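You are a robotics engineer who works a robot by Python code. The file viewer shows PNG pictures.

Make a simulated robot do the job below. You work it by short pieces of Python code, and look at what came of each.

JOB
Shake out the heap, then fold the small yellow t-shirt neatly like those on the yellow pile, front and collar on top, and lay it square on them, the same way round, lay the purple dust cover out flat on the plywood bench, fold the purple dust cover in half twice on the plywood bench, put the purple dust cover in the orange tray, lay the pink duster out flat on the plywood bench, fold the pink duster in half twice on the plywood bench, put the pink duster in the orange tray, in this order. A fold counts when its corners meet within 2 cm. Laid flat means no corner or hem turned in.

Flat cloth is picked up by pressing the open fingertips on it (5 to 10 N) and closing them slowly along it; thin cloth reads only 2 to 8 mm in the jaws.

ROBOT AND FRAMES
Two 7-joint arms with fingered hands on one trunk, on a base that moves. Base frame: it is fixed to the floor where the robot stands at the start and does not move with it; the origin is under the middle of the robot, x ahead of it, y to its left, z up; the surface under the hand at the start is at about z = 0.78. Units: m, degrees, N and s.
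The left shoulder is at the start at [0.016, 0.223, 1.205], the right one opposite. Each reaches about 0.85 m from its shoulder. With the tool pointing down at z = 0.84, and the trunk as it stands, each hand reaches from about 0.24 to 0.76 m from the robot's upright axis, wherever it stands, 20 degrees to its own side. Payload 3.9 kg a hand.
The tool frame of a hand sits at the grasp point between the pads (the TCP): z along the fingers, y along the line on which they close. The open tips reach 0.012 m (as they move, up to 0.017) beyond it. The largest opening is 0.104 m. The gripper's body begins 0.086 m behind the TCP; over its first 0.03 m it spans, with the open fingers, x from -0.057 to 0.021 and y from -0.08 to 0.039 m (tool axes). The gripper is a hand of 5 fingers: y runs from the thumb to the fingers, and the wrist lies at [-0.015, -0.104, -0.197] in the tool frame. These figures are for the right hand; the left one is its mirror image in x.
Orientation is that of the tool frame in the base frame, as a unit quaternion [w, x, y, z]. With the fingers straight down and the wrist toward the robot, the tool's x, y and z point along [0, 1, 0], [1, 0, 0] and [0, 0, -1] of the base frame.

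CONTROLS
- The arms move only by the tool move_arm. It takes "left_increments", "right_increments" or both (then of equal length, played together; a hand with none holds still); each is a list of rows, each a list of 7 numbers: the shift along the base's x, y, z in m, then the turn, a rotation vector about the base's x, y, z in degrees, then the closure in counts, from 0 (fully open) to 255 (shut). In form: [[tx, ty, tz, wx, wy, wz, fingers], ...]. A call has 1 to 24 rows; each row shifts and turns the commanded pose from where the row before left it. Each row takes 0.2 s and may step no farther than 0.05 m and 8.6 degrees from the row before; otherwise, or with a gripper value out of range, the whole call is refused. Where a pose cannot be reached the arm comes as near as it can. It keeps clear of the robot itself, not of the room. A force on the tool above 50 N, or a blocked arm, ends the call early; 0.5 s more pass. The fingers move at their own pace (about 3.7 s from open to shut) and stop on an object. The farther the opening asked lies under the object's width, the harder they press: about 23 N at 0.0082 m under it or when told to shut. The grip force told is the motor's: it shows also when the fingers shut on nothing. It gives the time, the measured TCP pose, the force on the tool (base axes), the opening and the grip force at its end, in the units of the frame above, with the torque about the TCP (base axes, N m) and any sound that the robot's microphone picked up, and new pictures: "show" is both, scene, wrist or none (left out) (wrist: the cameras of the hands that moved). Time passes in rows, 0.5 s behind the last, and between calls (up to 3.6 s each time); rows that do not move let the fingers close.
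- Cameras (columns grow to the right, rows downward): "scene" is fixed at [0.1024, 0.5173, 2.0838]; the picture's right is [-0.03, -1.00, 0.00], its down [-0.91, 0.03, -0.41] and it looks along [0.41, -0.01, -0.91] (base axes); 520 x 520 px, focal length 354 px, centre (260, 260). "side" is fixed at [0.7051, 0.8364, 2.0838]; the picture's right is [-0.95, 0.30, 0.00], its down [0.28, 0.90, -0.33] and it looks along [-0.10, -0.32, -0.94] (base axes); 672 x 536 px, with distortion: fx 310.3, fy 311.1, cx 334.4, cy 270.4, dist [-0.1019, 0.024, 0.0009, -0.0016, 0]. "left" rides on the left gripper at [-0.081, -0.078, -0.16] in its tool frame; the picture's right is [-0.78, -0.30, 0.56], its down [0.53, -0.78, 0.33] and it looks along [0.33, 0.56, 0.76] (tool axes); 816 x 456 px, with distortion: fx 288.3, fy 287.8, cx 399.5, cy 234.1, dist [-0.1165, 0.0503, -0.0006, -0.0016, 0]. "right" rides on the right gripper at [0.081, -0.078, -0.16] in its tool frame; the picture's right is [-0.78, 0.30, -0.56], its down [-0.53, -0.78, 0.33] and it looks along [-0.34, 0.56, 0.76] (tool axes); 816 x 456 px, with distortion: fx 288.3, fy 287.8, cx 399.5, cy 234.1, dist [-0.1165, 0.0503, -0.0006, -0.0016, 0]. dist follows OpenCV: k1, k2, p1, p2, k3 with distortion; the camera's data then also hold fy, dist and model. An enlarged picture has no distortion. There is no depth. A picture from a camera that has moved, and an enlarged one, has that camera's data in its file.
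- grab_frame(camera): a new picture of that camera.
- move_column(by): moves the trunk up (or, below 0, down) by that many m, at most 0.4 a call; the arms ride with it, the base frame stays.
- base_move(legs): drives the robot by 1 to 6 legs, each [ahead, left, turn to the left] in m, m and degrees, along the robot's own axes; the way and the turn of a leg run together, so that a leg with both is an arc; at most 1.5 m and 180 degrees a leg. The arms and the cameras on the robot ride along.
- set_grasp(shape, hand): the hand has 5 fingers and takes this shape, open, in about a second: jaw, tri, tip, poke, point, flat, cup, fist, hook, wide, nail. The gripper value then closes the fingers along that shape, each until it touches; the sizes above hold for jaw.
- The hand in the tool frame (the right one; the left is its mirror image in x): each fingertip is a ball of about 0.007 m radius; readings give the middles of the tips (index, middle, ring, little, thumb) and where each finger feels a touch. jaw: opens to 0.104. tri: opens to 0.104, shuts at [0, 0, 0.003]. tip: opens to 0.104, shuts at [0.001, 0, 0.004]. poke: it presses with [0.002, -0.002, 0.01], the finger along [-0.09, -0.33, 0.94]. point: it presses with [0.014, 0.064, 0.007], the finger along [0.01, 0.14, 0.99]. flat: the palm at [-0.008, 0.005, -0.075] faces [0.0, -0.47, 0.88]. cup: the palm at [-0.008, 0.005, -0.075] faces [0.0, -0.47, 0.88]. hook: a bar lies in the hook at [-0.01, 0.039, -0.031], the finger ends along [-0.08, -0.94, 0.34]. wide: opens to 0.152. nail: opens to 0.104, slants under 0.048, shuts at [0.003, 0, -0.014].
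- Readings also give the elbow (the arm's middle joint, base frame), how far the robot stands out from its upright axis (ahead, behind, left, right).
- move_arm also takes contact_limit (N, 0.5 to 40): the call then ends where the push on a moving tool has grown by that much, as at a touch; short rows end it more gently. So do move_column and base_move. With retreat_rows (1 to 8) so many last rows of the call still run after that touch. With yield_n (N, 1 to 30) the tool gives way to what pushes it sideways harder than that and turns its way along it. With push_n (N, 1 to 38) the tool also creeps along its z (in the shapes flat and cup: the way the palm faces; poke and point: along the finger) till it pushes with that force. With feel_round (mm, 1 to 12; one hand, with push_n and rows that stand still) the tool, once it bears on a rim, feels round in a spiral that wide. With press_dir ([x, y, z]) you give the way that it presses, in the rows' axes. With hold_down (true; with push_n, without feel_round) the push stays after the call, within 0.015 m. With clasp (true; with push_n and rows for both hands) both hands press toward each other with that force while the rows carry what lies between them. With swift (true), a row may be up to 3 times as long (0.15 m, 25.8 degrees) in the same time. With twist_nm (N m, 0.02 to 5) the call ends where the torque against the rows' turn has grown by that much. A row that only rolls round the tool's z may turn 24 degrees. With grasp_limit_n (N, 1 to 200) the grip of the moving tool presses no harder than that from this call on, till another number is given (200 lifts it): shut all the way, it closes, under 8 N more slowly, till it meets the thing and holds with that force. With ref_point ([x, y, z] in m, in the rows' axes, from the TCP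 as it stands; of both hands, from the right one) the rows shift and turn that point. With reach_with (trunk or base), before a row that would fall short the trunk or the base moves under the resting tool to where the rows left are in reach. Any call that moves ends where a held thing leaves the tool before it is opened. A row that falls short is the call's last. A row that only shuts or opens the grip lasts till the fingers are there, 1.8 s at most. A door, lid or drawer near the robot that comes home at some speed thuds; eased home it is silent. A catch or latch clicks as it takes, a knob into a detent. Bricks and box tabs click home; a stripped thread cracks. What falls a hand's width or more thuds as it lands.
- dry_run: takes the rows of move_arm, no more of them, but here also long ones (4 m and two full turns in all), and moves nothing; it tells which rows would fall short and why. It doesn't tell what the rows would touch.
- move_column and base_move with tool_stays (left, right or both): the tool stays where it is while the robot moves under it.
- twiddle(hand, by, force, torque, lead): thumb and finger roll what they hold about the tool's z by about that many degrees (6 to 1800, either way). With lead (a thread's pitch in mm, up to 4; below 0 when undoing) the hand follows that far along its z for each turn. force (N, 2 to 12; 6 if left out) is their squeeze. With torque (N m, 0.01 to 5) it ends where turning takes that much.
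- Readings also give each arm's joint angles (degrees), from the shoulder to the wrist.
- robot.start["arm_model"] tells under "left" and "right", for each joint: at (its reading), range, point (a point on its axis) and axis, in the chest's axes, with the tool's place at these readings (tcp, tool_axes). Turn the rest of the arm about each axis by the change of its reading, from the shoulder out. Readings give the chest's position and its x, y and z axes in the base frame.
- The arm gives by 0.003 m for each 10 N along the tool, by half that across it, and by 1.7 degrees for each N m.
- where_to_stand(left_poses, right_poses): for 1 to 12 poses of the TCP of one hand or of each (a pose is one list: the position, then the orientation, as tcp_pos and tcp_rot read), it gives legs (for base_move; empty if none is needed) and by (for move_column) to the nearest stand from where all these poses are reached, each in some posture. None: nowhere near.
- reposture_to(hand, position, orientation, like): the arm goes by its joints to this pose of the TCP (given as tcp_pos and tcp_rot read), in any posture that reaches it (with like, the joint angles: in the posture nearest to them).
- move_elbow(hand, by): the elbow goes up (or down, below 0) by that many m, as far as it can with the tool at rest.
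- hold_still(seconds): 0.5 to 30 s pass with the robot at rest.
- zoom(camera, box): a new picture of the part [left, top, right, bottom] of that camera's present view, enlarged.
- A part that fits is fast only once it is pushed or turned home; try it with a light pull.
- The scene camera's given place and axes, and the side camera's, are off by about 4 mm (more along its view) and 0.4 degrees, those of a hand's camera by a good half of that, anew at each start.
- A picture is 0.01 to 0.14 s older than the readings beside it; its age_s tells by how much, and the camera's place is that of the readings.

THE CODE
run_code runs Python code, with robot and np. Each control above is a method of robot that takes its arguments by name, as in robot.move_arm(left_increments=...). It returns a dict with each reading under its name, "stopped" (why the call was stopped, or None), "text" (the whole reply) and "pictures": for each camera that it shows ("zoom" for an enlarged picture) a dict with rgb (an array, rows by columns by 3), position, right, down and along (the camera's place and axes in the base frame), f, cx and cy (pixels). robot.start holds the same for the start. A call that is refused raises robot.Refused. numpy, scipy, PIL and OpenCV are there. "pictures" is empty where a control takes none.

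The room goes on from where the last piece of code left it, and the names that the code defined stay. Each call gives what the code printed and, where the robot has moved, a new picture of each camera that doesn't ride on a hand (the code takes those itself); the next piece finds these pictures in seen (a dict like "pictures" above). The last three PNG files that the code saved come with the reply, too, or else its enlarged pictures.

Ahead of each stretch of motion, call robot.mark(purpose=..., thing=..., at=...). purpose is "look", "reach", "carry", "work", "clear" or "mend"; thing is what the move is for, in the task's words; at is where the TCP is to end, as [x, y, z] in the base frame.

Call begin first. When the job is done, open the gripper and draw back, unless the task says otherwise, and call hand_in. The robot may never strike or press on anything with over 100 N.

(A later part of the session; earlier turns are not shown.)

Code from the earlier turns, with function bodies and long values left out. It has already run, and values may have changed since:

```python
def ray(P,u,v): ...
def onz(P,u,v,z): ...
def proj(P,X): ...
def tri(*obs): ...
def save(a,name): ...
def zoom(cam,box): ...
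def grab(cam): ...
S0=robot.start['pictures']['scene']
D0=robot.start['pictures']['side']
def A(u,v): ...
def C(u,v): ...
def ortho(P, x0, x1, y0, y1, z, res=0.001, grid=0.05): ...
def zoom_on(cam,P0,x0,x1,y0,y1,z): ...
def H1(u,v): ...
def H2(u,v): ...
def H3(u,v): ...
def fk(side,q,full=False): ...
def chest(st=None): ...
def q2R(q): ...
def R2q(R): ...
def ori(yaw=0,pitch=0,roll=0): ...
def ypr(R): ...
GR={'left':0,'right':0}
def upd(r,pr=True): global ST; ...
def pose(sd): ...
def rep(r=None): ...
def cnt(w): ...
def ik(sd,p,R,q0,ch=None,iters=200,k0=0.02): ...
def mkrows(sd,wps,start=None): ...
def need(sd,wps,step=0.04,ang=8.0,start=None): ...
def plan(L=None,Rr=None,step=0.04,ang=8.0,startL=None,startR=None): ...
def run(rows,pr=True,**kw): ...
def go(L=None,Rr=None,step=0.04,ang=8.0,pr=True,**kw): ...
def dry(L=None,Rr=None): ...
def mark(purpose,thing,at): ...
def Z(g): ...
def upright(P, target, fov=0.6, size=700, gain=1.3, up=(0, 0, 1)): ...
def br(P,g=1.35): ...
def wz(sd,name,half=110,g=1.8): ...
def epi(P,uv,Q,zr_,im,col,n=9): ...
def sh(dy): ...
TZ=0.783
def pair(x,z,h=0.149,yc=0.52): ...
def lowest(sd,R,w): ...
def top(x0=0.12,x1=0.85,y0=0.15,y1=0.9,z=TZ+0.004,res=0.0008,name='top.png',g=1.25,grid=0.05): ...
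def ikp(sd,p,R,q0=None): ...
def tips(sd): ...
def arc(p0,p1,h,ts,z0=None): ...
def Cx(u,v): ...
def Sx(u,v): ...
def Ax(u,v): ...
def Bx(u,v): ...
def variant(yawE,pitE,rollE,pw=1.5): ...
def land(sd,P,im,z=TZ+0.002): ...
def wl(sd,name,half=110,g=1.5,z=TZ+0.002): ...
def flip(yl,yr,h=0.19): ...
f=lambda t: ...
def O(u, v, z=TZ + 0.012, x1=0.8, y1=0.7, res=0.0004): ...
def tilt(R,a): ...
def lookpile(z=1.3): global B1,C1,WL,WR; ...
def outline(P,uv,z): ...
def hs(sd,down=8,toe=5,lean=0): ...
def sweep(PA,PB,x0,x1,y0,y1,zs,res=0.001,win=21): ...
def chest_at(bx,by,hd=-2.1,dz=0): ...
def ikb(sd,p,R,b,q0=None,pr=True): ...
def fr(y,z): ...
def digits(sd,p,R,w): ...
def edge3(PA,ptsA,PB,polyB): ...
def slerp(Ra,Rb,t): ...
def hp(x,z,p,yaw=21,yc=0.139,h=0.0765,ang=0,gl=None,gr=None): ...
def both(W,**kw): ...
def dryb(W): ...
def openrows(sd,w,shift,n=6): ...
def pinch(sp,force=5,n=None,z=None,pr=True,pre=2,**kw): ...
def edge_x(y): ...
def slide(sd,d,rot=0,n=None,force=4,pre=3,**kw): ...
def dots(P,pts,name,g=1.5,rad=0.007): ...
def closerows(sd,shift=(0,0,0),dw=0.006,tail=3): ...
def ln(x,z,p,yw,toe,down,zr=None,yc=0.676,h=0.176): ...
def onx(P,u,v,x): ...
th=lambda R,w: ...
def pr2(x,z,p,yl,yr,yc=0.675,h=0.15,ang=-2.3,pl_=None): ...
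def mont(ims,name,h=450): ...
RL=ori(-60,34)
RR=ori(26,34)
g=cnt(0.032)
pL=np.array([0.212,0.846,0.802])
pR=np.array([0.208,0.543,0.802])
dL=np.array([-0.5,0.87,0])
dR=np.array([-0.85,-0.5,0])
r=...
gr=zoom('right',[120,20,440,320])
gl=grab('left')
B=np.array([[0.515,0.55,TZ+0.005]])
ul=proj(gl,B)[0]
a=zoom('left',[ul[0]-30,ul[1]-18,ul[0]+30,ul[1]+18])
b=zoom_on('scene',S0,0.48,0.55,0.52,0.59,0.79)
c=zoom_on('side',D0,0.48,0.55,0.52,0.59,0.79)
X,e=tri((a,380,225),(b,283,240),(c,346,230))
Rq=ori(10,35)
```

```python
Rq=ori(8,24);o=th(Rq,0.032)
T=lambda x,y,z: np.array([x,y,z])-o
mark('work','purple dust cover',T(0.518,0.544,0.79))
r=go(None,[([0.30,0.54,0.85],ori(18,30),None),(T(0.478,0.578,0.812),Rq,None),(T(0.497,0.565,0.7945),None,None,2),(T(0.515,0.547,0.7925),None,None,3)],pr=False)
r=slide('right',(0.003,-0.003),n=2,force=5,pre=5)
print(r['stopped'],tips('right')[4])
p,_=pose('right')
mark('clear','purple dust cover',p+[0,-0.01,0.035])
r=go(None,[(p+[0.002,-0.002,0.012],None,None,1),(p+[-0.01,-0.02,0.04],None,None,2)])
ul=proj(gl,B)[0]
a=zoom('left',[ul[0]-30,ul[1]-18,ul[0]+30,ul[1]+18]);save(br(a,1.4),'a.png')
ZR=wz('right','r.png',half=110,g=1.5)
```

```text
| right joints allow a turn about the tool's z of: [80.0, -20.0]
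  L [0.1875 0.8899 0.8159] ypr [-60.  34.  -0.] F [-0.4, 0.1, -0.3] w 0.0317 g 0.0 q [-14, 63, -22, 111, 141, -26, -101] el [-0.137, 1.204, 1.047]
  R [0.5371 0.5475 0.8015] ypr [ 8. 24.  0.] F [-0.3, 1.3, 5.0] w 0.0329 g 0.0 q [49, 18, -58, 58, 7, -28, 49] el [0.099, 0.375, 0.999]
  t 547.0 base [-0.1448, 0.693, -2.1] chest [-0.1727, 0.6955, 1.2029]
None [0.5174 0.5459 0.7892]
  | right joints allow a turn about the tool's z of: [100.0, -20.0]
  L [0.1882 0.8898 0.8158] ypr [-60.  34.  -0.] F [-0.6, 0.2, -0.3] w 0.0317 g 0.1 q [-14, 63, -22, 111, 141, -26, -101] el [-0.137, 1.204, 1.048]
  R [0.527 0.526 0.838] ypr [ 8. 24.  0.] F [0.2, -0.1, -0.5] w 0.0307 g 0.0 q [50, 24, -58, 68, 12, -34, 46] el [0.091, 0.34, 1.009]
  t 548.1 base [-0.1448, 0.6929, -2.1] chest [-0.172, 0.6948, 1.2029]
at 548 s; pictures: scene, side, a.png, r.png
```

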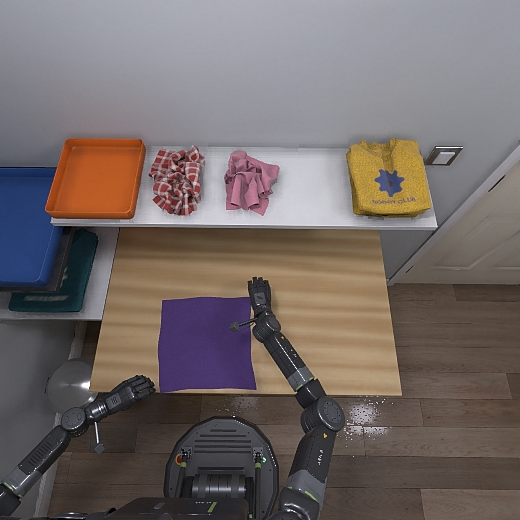

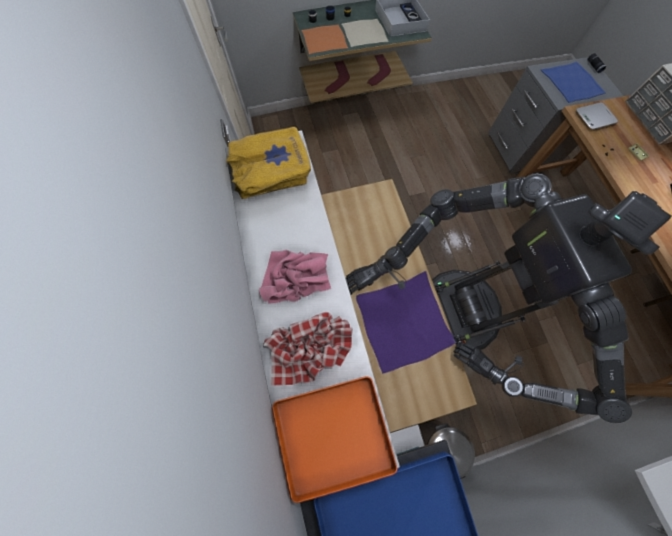

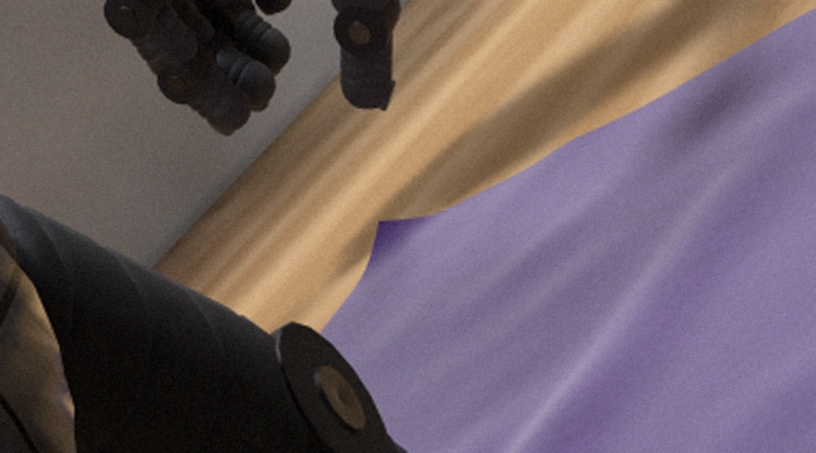

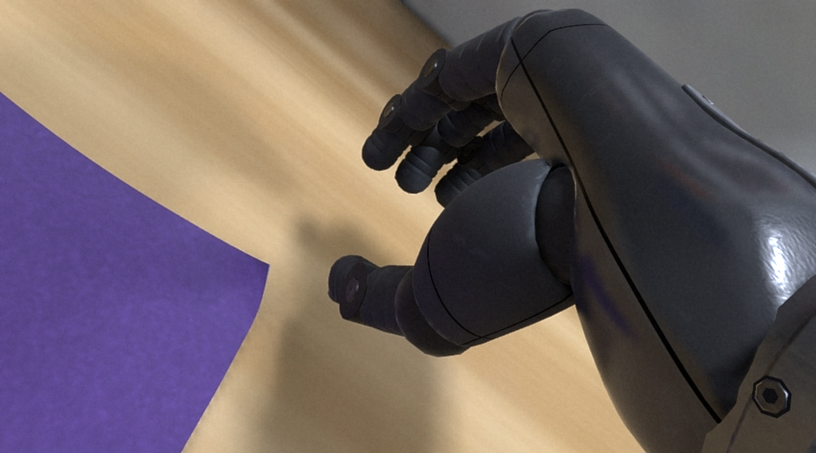

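```python
print(tri((a,380,222),(ZR,268,265)))
b=zoom_on('scene',S0,0.48,0.55,0.52,0.59,0.79);c=zoom_on('side',D0,0.48,0.55,0.52,0.59,0.79)
mont([br(b,1.7),br(c,1.6)],'b.png',500)
for uv in ((150,197),(60,138),(235,365),(190,440)): print(onz(ZR,*uv,TZ+0.002).round(4))
```

```text
(array([0.5275, 0.543 , 0.7906]), [0.0036, 0.0036])
[0.5242 0.5899 0.785 ]
[0.5237 0.6257 0.785 ]
[0.4876 0.5355 0.785 ]
[0.4618 0.5387 0.785 ]
at 548 s; pictures: b.png
```

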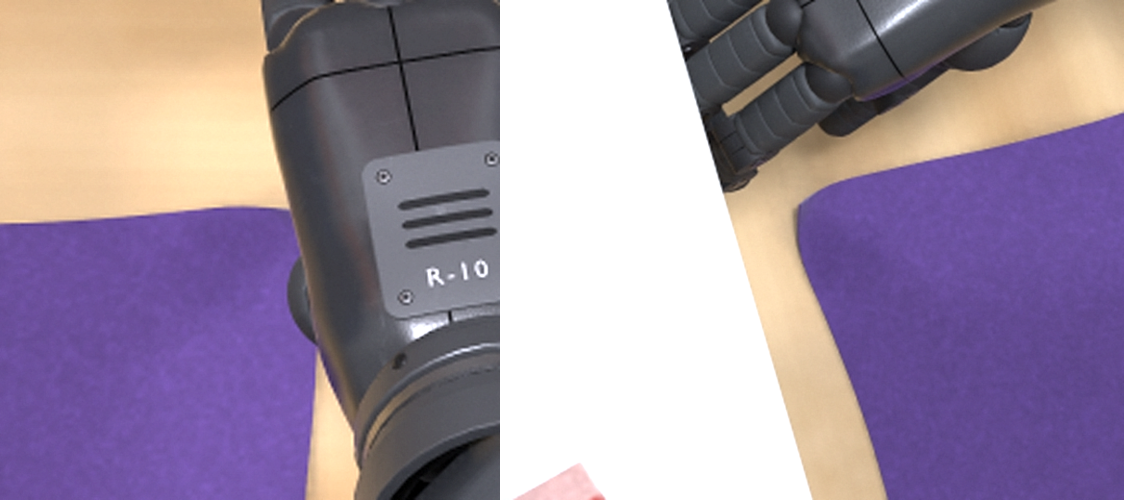

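```python
P=top(0.14,0.30,0.48,0.92,name='top.png',res=0.0004,grid=0.02)
E=lambda y: edge_x(y)-0.009
w=0.042
RLp=ori(-18,58);RRp=ori(14,58)
mid=lambda sd,R,w: R@np.array([0.011 if sd=='left' else -0.011,w/2+0.007,0.004])
for sd,R,y in (('left',RLp,0.833),('right',RRp,0.549)):
    pre=np.array([E(y)-0.009,y,0.754])-th(R,w);print(sd,E(y),pre);digits(sd,pre,R,w)
preL=np.array([E(0.833)-0.009,0.833,0.754])-th(RLp,w);preR=np.array([E(0.549)-0.009,0.549,0.754])-th(RRp,w)
WL=[([0.15,0.87,0.81],ori(-40,48),None),(preL+[-0.012,0.004,0.003],RLp,None),(preL+[0.018,0,-0.005],None,None),(preL,None,None)]
WR=[([0.30,0.52,0.87],ori(14,40),None),([0.17,0.535,0.83],RRp,None),(preR+[-0.01,0,0.003],None,None),(preR+[0.03,0,-0.008],None,None)]
dry(WL,WR)
```

```text
left 0.1852700934579439 [0.188  0.8292 0.7793]
   idx [0.203 0.818 0.801]   mid [0.209 0.834 0.801]   ring [0.211 0.851 0.803]   lit [0.204 0.869 0.81 ]   th [0.176 0.833 0.754]   ringPIP [0.188 0.862 0.839]   litPIP [0.183 0.879 0.841]   thIP [0.147 0.843 0.751]   thB [0.117 0.852 0.754]   wrist [-0.019  0.912  0.796]   cam [-0.005  0.807  0.798]
right 0.17385700934579437 [0.1768 0.552  0.7793]
   idx [0.193 0.562 0.801]   mid [0.197 0.546 0.801]   ring [0.198 0.528 0.803]   lit [0.19  0.511 0.81 ]   th [0.165 0.549 0.754]   ringPIP [0.174 0.519 0.839]   litPIP [0.168 0.502 0.841]   thIP [0.135 0.541 0.751]   thB [0.104 0.534 0.754]   wrist [-0.035  0.484  0.796]   cam [-0.015  0.588  0.798]
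every row is in reach
at 548 s; pictures: scene, side, top.png
```

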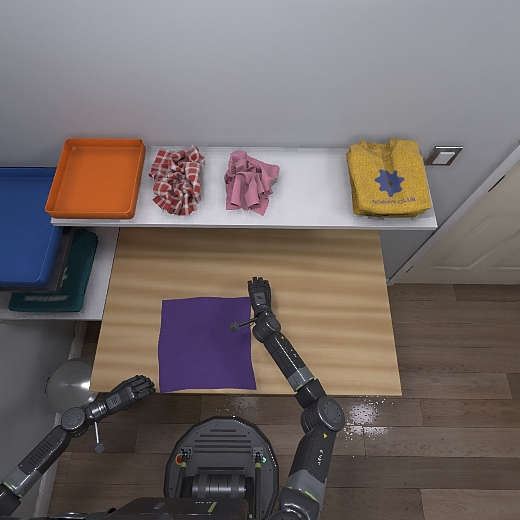

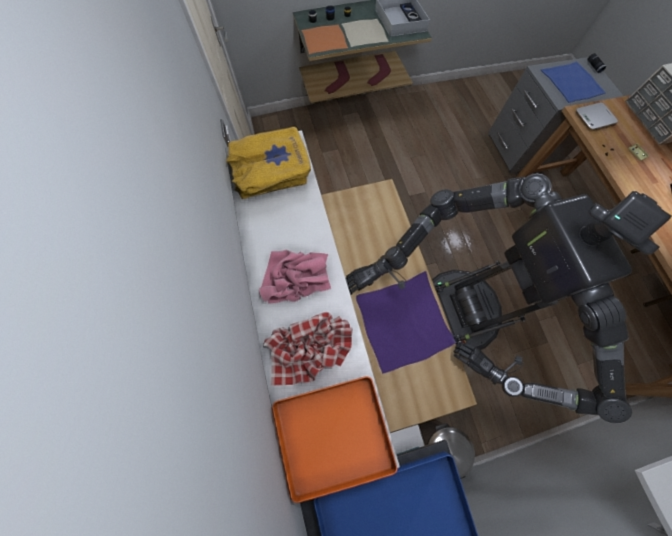

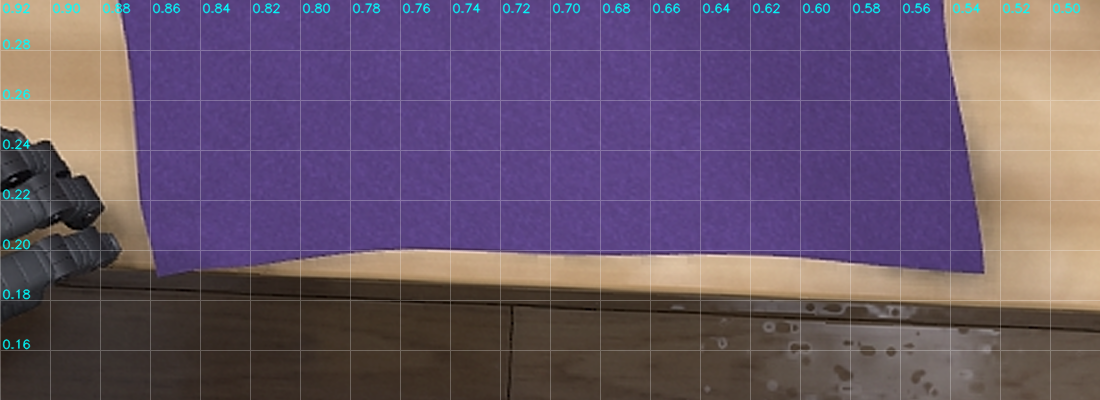

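```python
w1=0.056;g1=cnt(w1)
ML=lambda x,y,z,w=w1: np.array([x,y,z])-mid('left',RLp,w)
MR=lambda x,y,z,w=w1: np.array([x,y,z])-mid('right',RRp,w)
digits('left',ML(0.228,0.833,0.80),RLp,w1)
WL=[([0.17,0.885,0.818],ori(-52,40),None),(ML(0.185,0.85,0.825),ori(-30,54),g1),(ML(0.198,0.838,0.803),RLp,None),(ML(0.227,0.833,0.80),None,None,2),(ML(0.227,0.833,0.793),None,None,1)]
WR=[([0.30,0.52,0.87],ori(12,38),None),(MR(0.185,0.535,0.84),ori(14,55),g1),(MR(0.19,0.542,0.803),RRp,None),(MR(0.227,0.545,0.80),None,None,2),(MR(0.227,0.545,0.793),None,None,1)]
mark('reach','purple dust cover',ML(0.227,0.833,0.79))
r=go(WL,WR)
print(r['stopped'])
mark('work','purple dust cover',ML(0.208,0.833,0.788))
n=4
rows={'left_increments':[Z(g1)]*3+[[-0.019/n,0,0,0,0,0,g1]]*n,'right_increments':[Z(g1)]*3+[[-0.031/n,0,0,0,0,0,g1]]*n}
r=run(rows,push_n=3,press_dir=[0,0,-1])
print(r['stopped'],tips('left'),tips('right'))
P=top(0.12,0.56,0.48,0.92,name='top.png',res=0.0006)
ZL=wz('left','l.png',half=80,g=1.4);ZR=wz('right','r.png',half=80,g=1.6)
```

```text
idx [0.223 0.817 0.8  ]   mid [0.228 0.833 0.8  ]   ring [0.23  0.85  0.802]   lit [0.223 0.868 0.81 ]   th [0.189 0.834 0.741]   ringPIP [0.206 0.861 0.835]   litPIP [0.201 0.879 0.838]   thIP [0.16  0.843 0.741]   thB [0.133 0.852 0.747]   wrist [-0.003  0.912  0.789]   cam [0.01  0.807 0.791]
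  | left joints allow a turn about the tool's z of: [280.0, -10.0]
  | right joints allow a turn about the tool's z of: [80.0, -270.0]
  L [0.2018 0.829  0.7665] ypr [-18.  58.   0.] F [-0.6, 0.3, 0.3] w 0.0557 g 0.1 q [-30, -2, 2, 100, 143, -32, -146] el [-0.277, 0.911, 0.912]
  R [0.2035 0.5505 0.7655] ypr [14. 58. -0.] F [0.4, 0.0, -0.3] w 0.0552 g 0.1 q [-12, 34, -45, 99, -116, -42, 136] el [-0.199, 0.299, 0.928]
  t 552.4 base [-0.1448, 0.693, -2.1] chest [-0.1748, 0.6932, 1.2023]
None
  | left joints allow a turn about the tool's z of: [280.0, -10.0]
  | right joints allow a turn about the tool's z of: [80.0, -260.0]
  L [0.1823 0.8292 0.7593] ypr [-18.  58.   0.] F [0.1, 0.4, 2.9] w 0.0576 g 0.1 q [-32, -3, 4, 99, 142, -36, -147] el [-0.289, 0.903, 0.918]
  R [0.1729 0.5508 0.7586] ypr [14. 58. -0.] F [1.0, -0.2, 3.5] w 0.0574 g 0.1 q [-15, 35, -47, 99, -118, -47, 137] el [-0.213, 0.294, 0.934]
  t 554.4 base [-0.1448, 0.693, -2.1] chest [-0.1755, 0.6932, 1.2023]
None [[0.2011 0.8165 0.7881]
 [0.2068 0.8319 0.7876]
 [0.2085 0.8497 0.7885]
 [0.2054 0.867  0.7972]
 [0.166  0.834  0.727 ]] [[0.1929 0.562  0.7871]
 [0.1981 0.5455 0.7886]
 [0.1983 0.5298 0.7879]
 [0.1921 0.5125 0.7972]
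 [0.1566 0.5467 0.7267]]
at 554 s; pictures: scene, side, top.png, l.png, r.png
```

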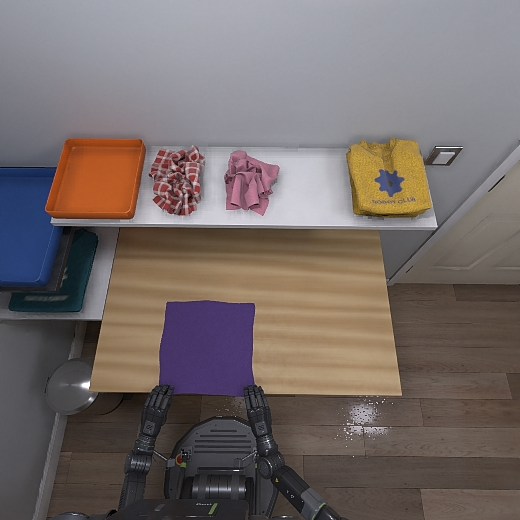

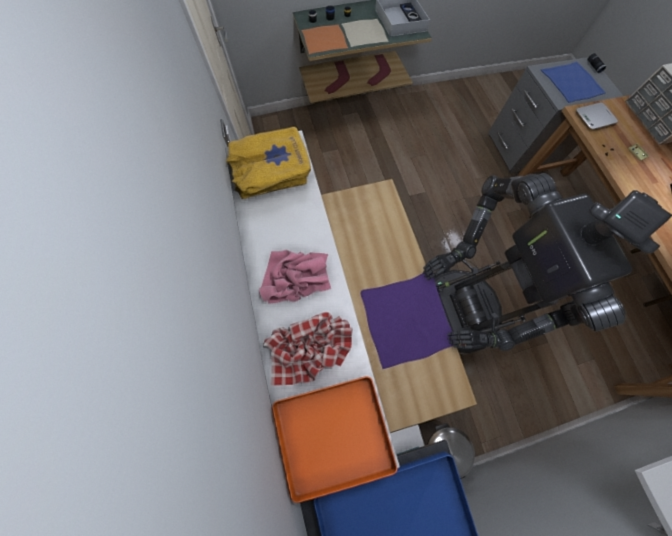

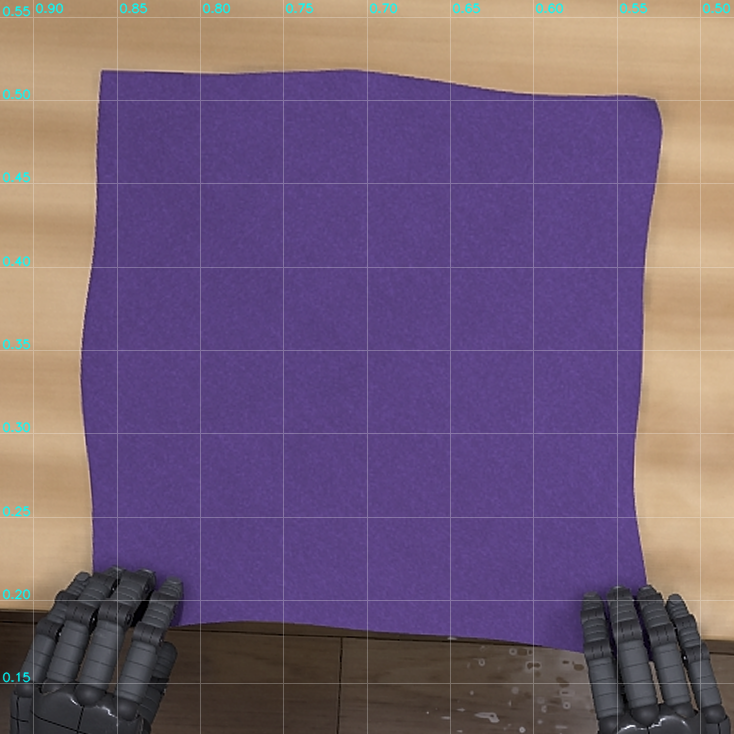

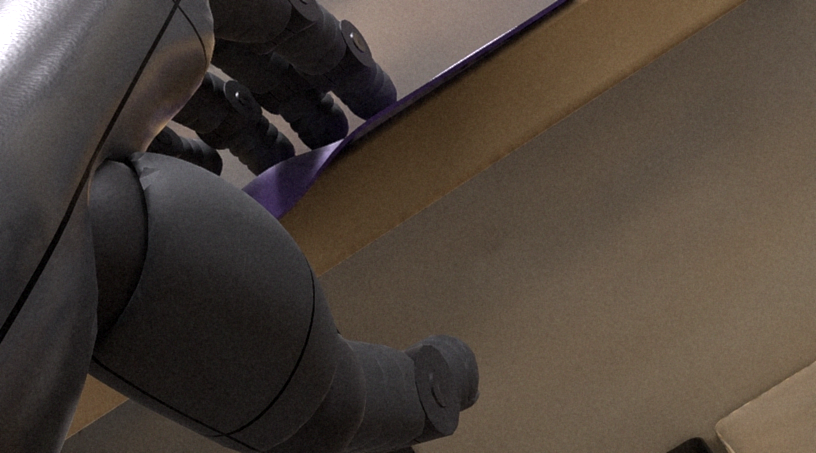

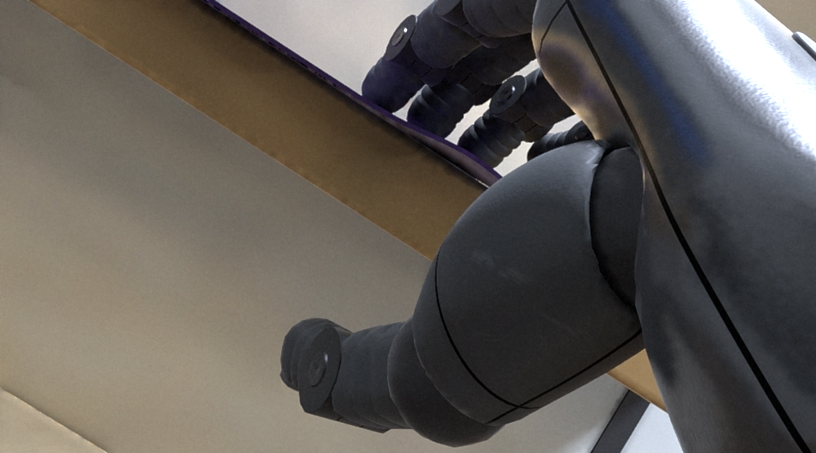

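```python
n=3
mark('work','purple dust cover',pose('left')[0]+[-0.013,0,0])
rows={'left_increments':[[-0.0135/n,0,0,0,0,0,g1]]*n,'right_increments':[[-0.009/n,0,0,0,0,0,g1]]*n}
r=run(rows,push_n=3,press_dir=[0,0,-1])
P=top(0.12,0.30,0.48,0.92,name='top.png',res=0.0004,grid=0.02)
ZL=wz('left','l.png',half=80,g=1.4);ZR=wz('right','r.png',half=80,g=1.6)
print(tips('left'),tips('right'))
```

```text
| left joints allow a turn about the tool's z of: [280.0, -10.0]
  | right joints allow a turn about the tool's z of: [70.0, -260.0]
  L [0.1695 0.8293 0.7595] ypr [-19.  58.   0.] F [-0.6, 0.7, 4.4] w 0.0569 g 0.0 q [-34, -4, 4, 100, 142, -37, -148] el [-0.298, 0.9, 0.924]
  R [0.1643 0.5506 0.76  ] ypr [14. 58.  0.] F [1.6, 0.6, 4.3] w 0.0557 g 0.2 q [-16, 36, -47, 100, -119, -48, 137] el [-0.218, 0.292, 0.937]
  t 555.5 base [-0.1448, 0.693, -2.1] chest [-0.1756, 0.6931, 1.2023]
[[0.1884 0.8167 0.7866]
 [0.194  0.832  0.7879]
 [0.1956 0.8498 0.7888]
 [0.1925 0.8671 0.7975]
 [0.1533 0.8341 0.7271]] [[0.1837 0.5611 0.7876]
 [0.1876 0.5453 0.7878]
 [0.1896 0.5296 0.7893]
 [0.1834 0.5123 0.7985]
 [0.1481 0.5465 0.728 ]]
at 556 s; pictures: scene, side, top.png, l.png, r.png
```

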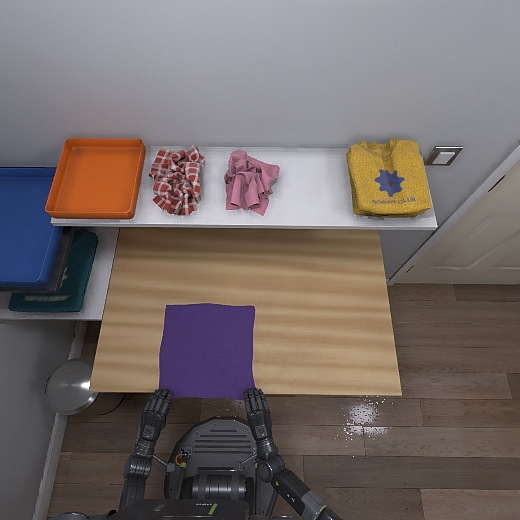

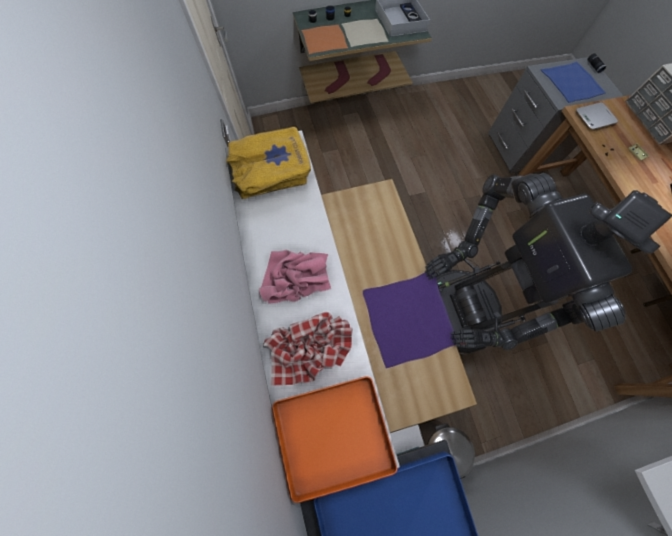

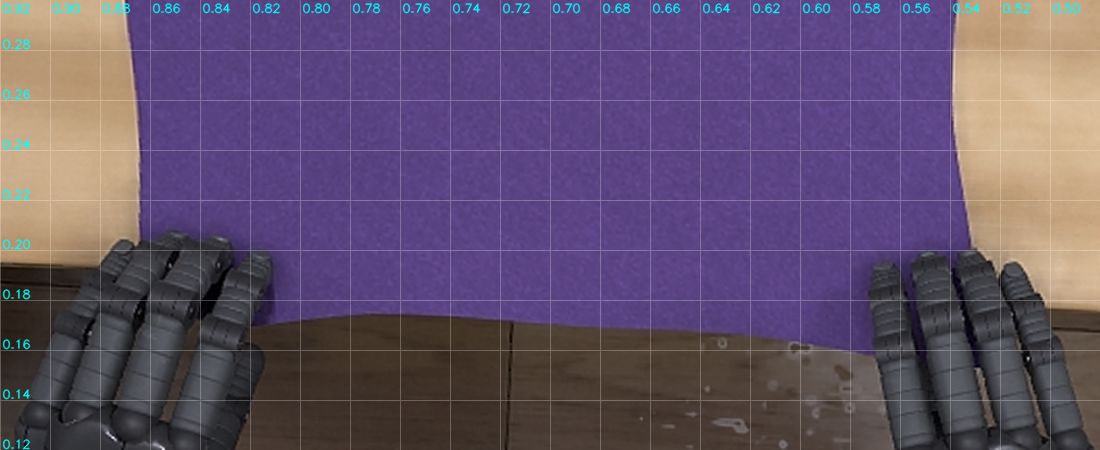

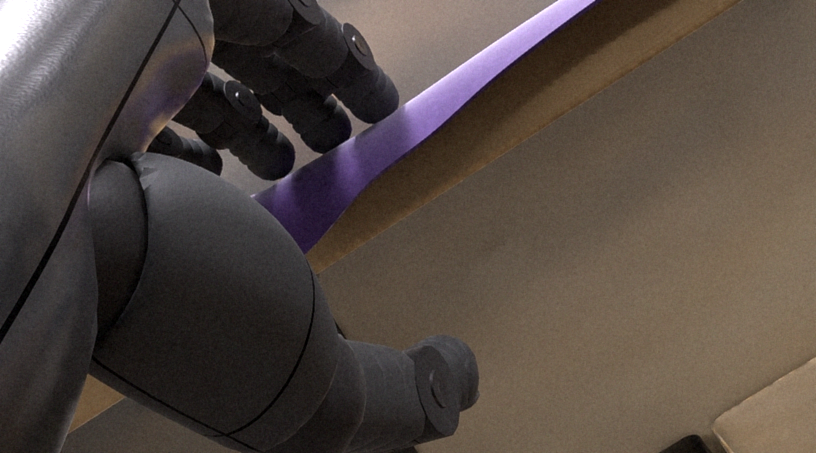

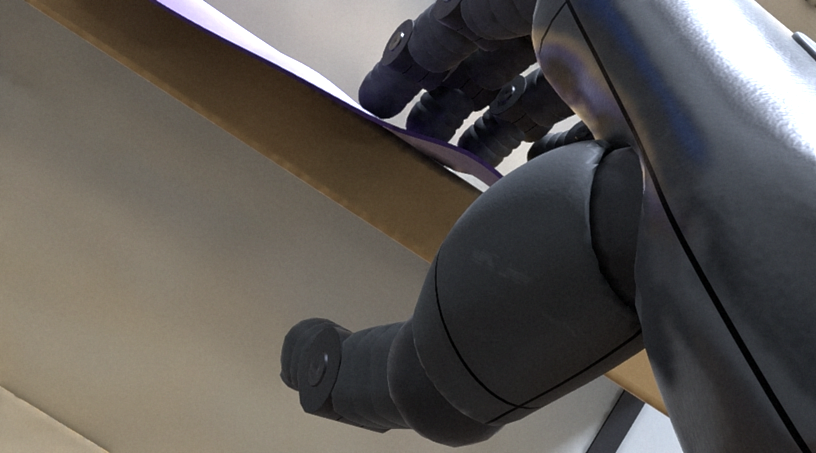

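```python
def edge_pinch(sp,w=0.040,zt=0.755,zf=0.7855,back=0.0095,look=True):
    """sp: {sd:(y,R)}; from fingertips resting on the cloth or from nearby"""
    W={};fin={}
    for sd,(y,R) in sp.items():
        pre=np.array([E(y)-back,y,zt])-th(R,w);p,_=pose(sd)
        W[sd]=[(p+[0.002,0,0.008],R,None,1),(pre,R,cnt(w),4)]
        fin[sd]=np.array([E(y)-back+0.0012,y,zf])-th(R,0.002)
    go(W.get('left'),W.get('right'),pr=False)
    return fin
def edge_close(fin):
    return run({sd+'_increments':closerows(sd,fin[sd]-pose(sd)[0],dw=0.0055,tail=4) for sd in fin})
mark('reach','purple dust cover',[0.179,0.835,0.794])
fin=edge_pinch({'left':(0.836,RLp),'right':(0.545,RRp)})
print(GR,fin)
ZL=wz('left','l.png',half=80,g=1.4);ZR=wz('right','r.png',half=80,g=1.6)
```

```text
{'left': 157, 'right': 157} {'left': array([0.1787, 0.8355, 0.7939]), 'right': array([0.167 , 0.5454, 0.7939])}
at 557 s; pictures: scene, side, l.png, r.png
```

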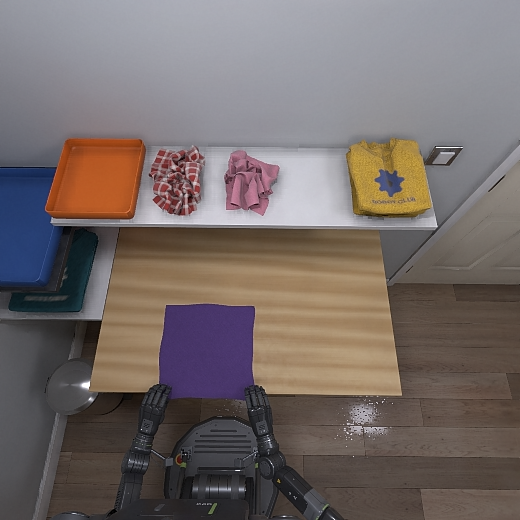

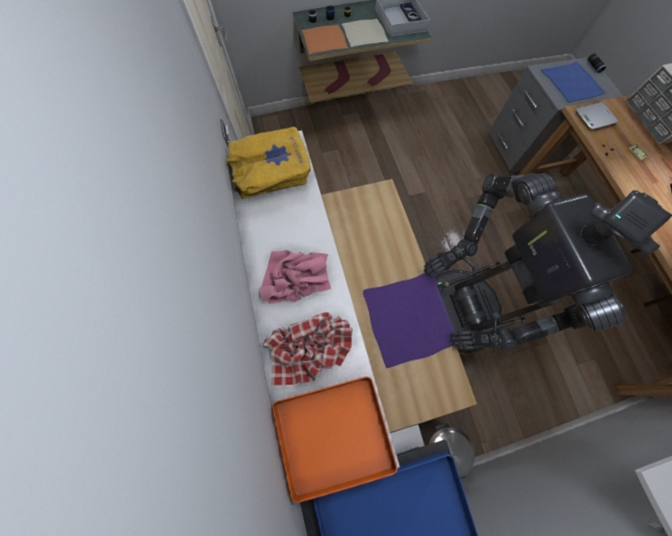

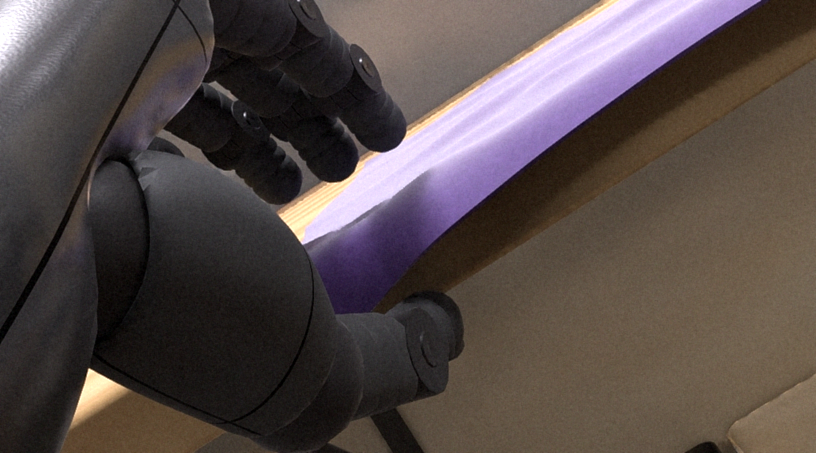

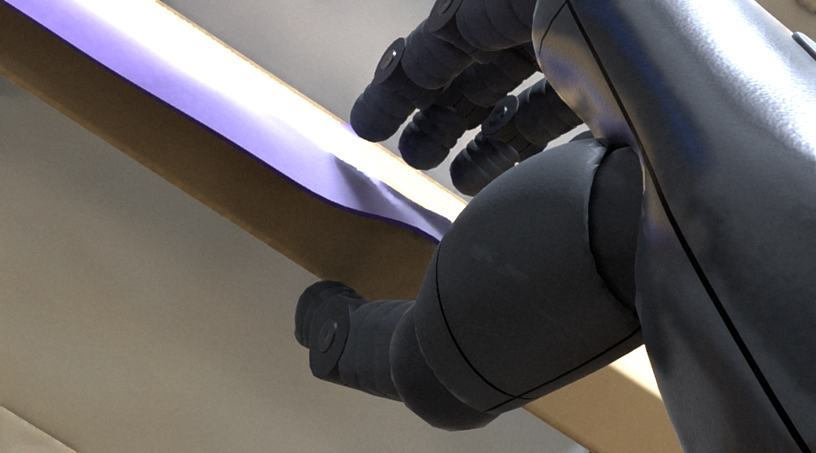

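```python
r=edge_close(fin);print(r['stopped'])
pL,_=pose('left');pR,_=pose('right')
mark('work','purple dust cover',pL+[0.03,0,0.06])
r=go([(pL+[0.002,0,0.02],None,None,2),(pL+[0.022,-0.001,0.06],ori(-20,48),None,2)],[(pR+[0.002,0,0.02],None,None,2),(pR+[0.022,0,0.06],ori(16,48),None,2)])
ZL=wz('left','l.png',half=80,g=1.4);ZR=wz('right','r.png',half=80,g=1.6)
P=top(0.12,0.56,0.48,0.92,name='top.png',res=0.0006)
```

```text
| left joints allow a turn about the tool's z of: [270.0, -10.0]
  | right joints allow a turn about the tool's z of: [70.0, -260.0]
  L [0.1785 0.8356 0.7939] ypr [-18.  58.  -0.] F [-0.7, 0.2, 0.6] w 0.0 g 22.9 q [-36, 0, 1, 108, 144, -29, -146] el [-0.306, 0.924, 0.929]
  R [0.1665 0.5456 0.7943] ypr [14. 58.  0.] F [0.3, 0.1, -0.3] w 0.0 g 23.3 q [-19, 39, -44, 108, -114, -44, 131] el [-0.226, 0.279, 0.949]
  t 560.2 base [-0.1448, 0.693, -2.1] chest [-0.1754, 0.6931, 1.2026]
None
  | left joints allow a turn about the tool's z of: [60.0, -40.0]
  | right joints allow a turn about the tool's z of: [60.0, -110.0]
  L [0.1999 0.8346 0.8536] ypr [-20.  48.   0.] F [-0.7, 0.3, -0.1] w 0.0 g 23.0 q [-33, 22, -11, 126, 141, 5, -130] el [-0.276, 1.038, 0.938]
  R [0.1883 0.5451 0.8547] ypr [16. 48.  0.] F [0.4, 0.1, -0.4] w 0.0 g 23.4 q [-22, 40, -32, 127, -73, -27, 93] el [-0.234, 0.269, 0.96]
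  t 561.7 base [-0.1448, 0.693, -2.1] chest [-0.1752, 0.6931, 1.2026]
at 562 s; pictures: scene, side, l.png, r.png, top.png
```

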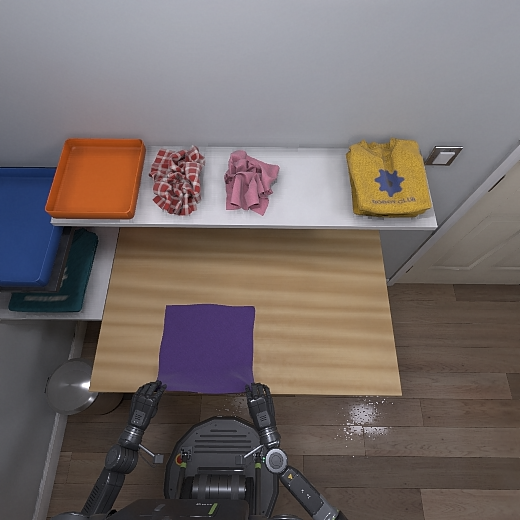

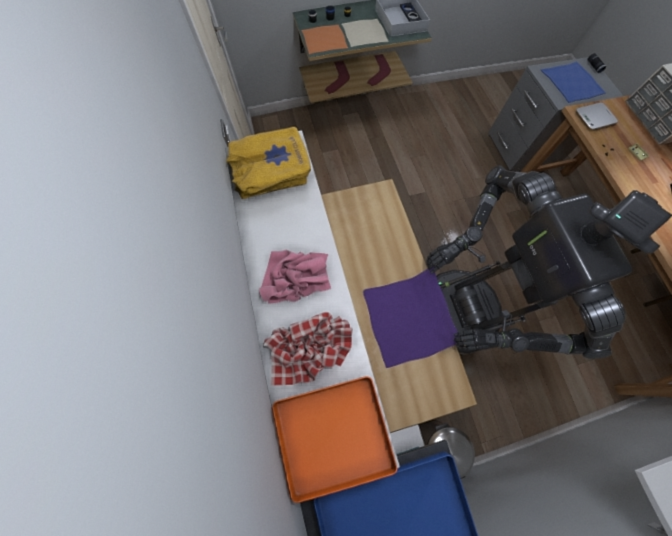

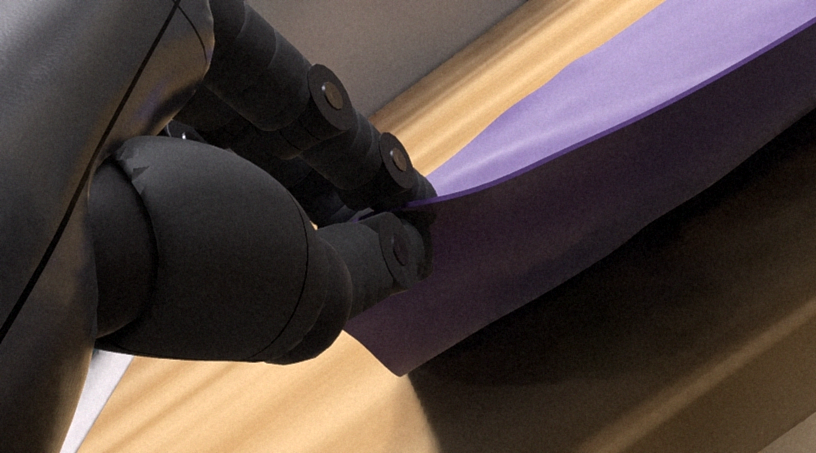

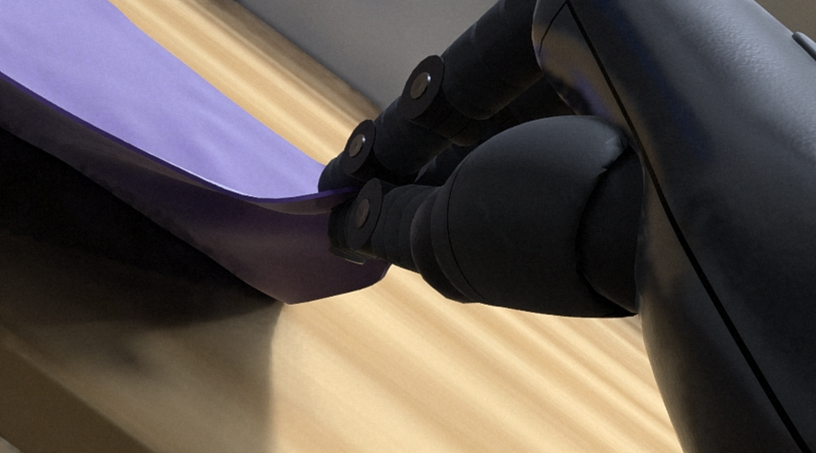

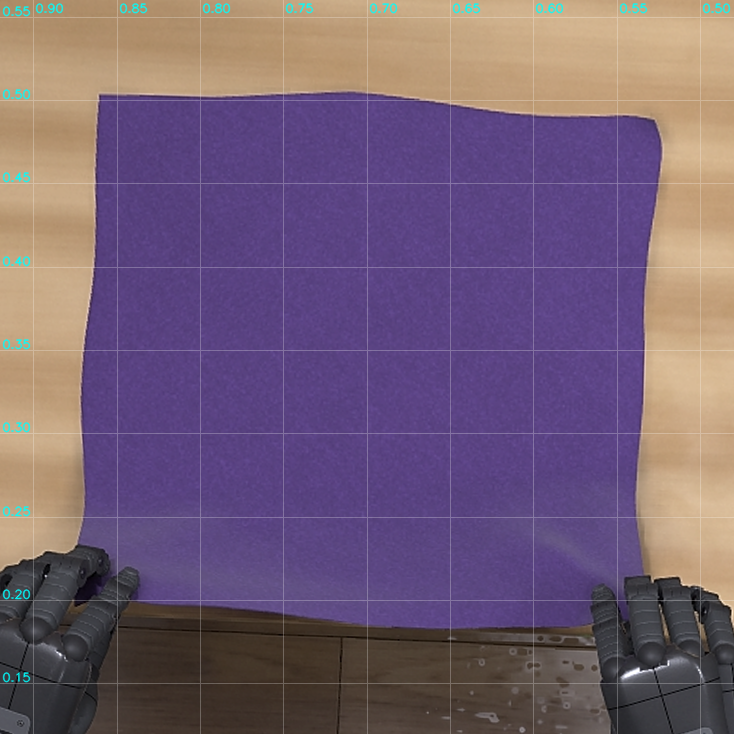

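```python
def fp(x,z,p,yl=-20,yr=16,yc=0.690,h=0.1452,ang=-2.4): return pr2(x,z,p,yl,yr,yc=yc,h=h,ang=ang)
W=[fp(0.232,0.893,34),fp(0.272,0.915,22)]
dryb(W)
mark('work','purple dust cover',W[-1][0][0]+[0.1,0,0])
r=both(W,step=0.025,ang=6)
r=robot.base_move(legs=[[0.10,0,0]]);upd(r);rep();print(r['stopped'])
W3=[fp(0.405,0.893,2),fp(0.44,0.85,-14),fp(0.462,0.815,-24)]
dryb(W3)
P=top(0.12,0.56,0.48,0.92,name='top.png',res=0.0006)
```

```text
left hand would fall short: row 2 (row 2: joint 5 at its end (1 is at the shoulder); short by 0.03 m and 8.0 degrees; another posture of the arm reaches the last pose; with reach_with the robot looks for a place from which the rows are in reach)
  | left hand out of reach, approached as far as the arm can: row 4 (row 4: joint 5 at its end (1 is at the shoulder); short by 0.007 m and 2.0 degrees)
  | left joints allow a turn about the tool's z of: [300.0, -110.0]
  | right joints allow a turn about the tool's z of: [100.0, -300.0]
  L [0.2526 0.8352 0.9006] ypr [-21.  30.   0.] F [-0.7, -0.1, 0.2] w 0.0 g 23.1 q [28, 62, -65, 136, 164, 52, -103] el [-0.032, 1.194, 1.056]
  R [0.2465 0.5454 0.9036] ypr [16. 28. -0.] F [0.4, 0.3, -0.5] w 0.0 g 23.1 q [13, 49, -45, 136, -6, -56, 55] el [-0.089, 0.229, 0.985]
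  t 564.0 base [-0.1449, 0.693, -2.1] chest [-0.1731, 0.6941, 1.2029]
  L [0.3501 0.8316 0.9008] ypr [-21.  30.   0.] F [-0.7, 0.0, 0.5] w 0.0 g 22.7 q [28, 62, -65, 136, 164, 52, -103] el [0.066, 1.19, 1.056]
  R [0.3439 0.542  0.9038] ypr [16. 28. -0.] F [0.4, -0.3, -0.4] w 0.0 g 22.9 q [13, 49, -45, 136, -6, -56, 55] el [0.008, 0.225, 0.985]
  t 565.9 base [-0.0508, 0.6886, -2.0] chest [-0.0758, 0.6906, 1.2029]
  L [0.3501 0.8316 0.9008] ypr [-21.  30.   0.] F [-0.7, 0.0, 0.5] w 0.0 g 22.7 q [28, 62, -65, 136, 164, 52, -103] el [0.066, 1.19, 1.056]
  R [0.3439 0.542  0.9038] ypr [16. 28. -0.] F [0.4, -0.3, -0.4] w 0.0 g 22.9 q [13, 49, -45, 136, -6, -56, 55] el [0.008, 0.225, 0.985]
  t 565.9 base [-0.0508, 0.6886, -2.0] chest [-0.0758, 0.6906, 1.2029]
None
left hand would fall short: row 1, 2, 3 (row 1: joint 5 at its end (1 is at the shoulder); short by 0.059 m and 27.0 degrees; another posture of the arm reaches the last pose; with reach_with the robot looks for a place from which the rows are in reach)
at 566 s; pictures: scene, side, top.png
```

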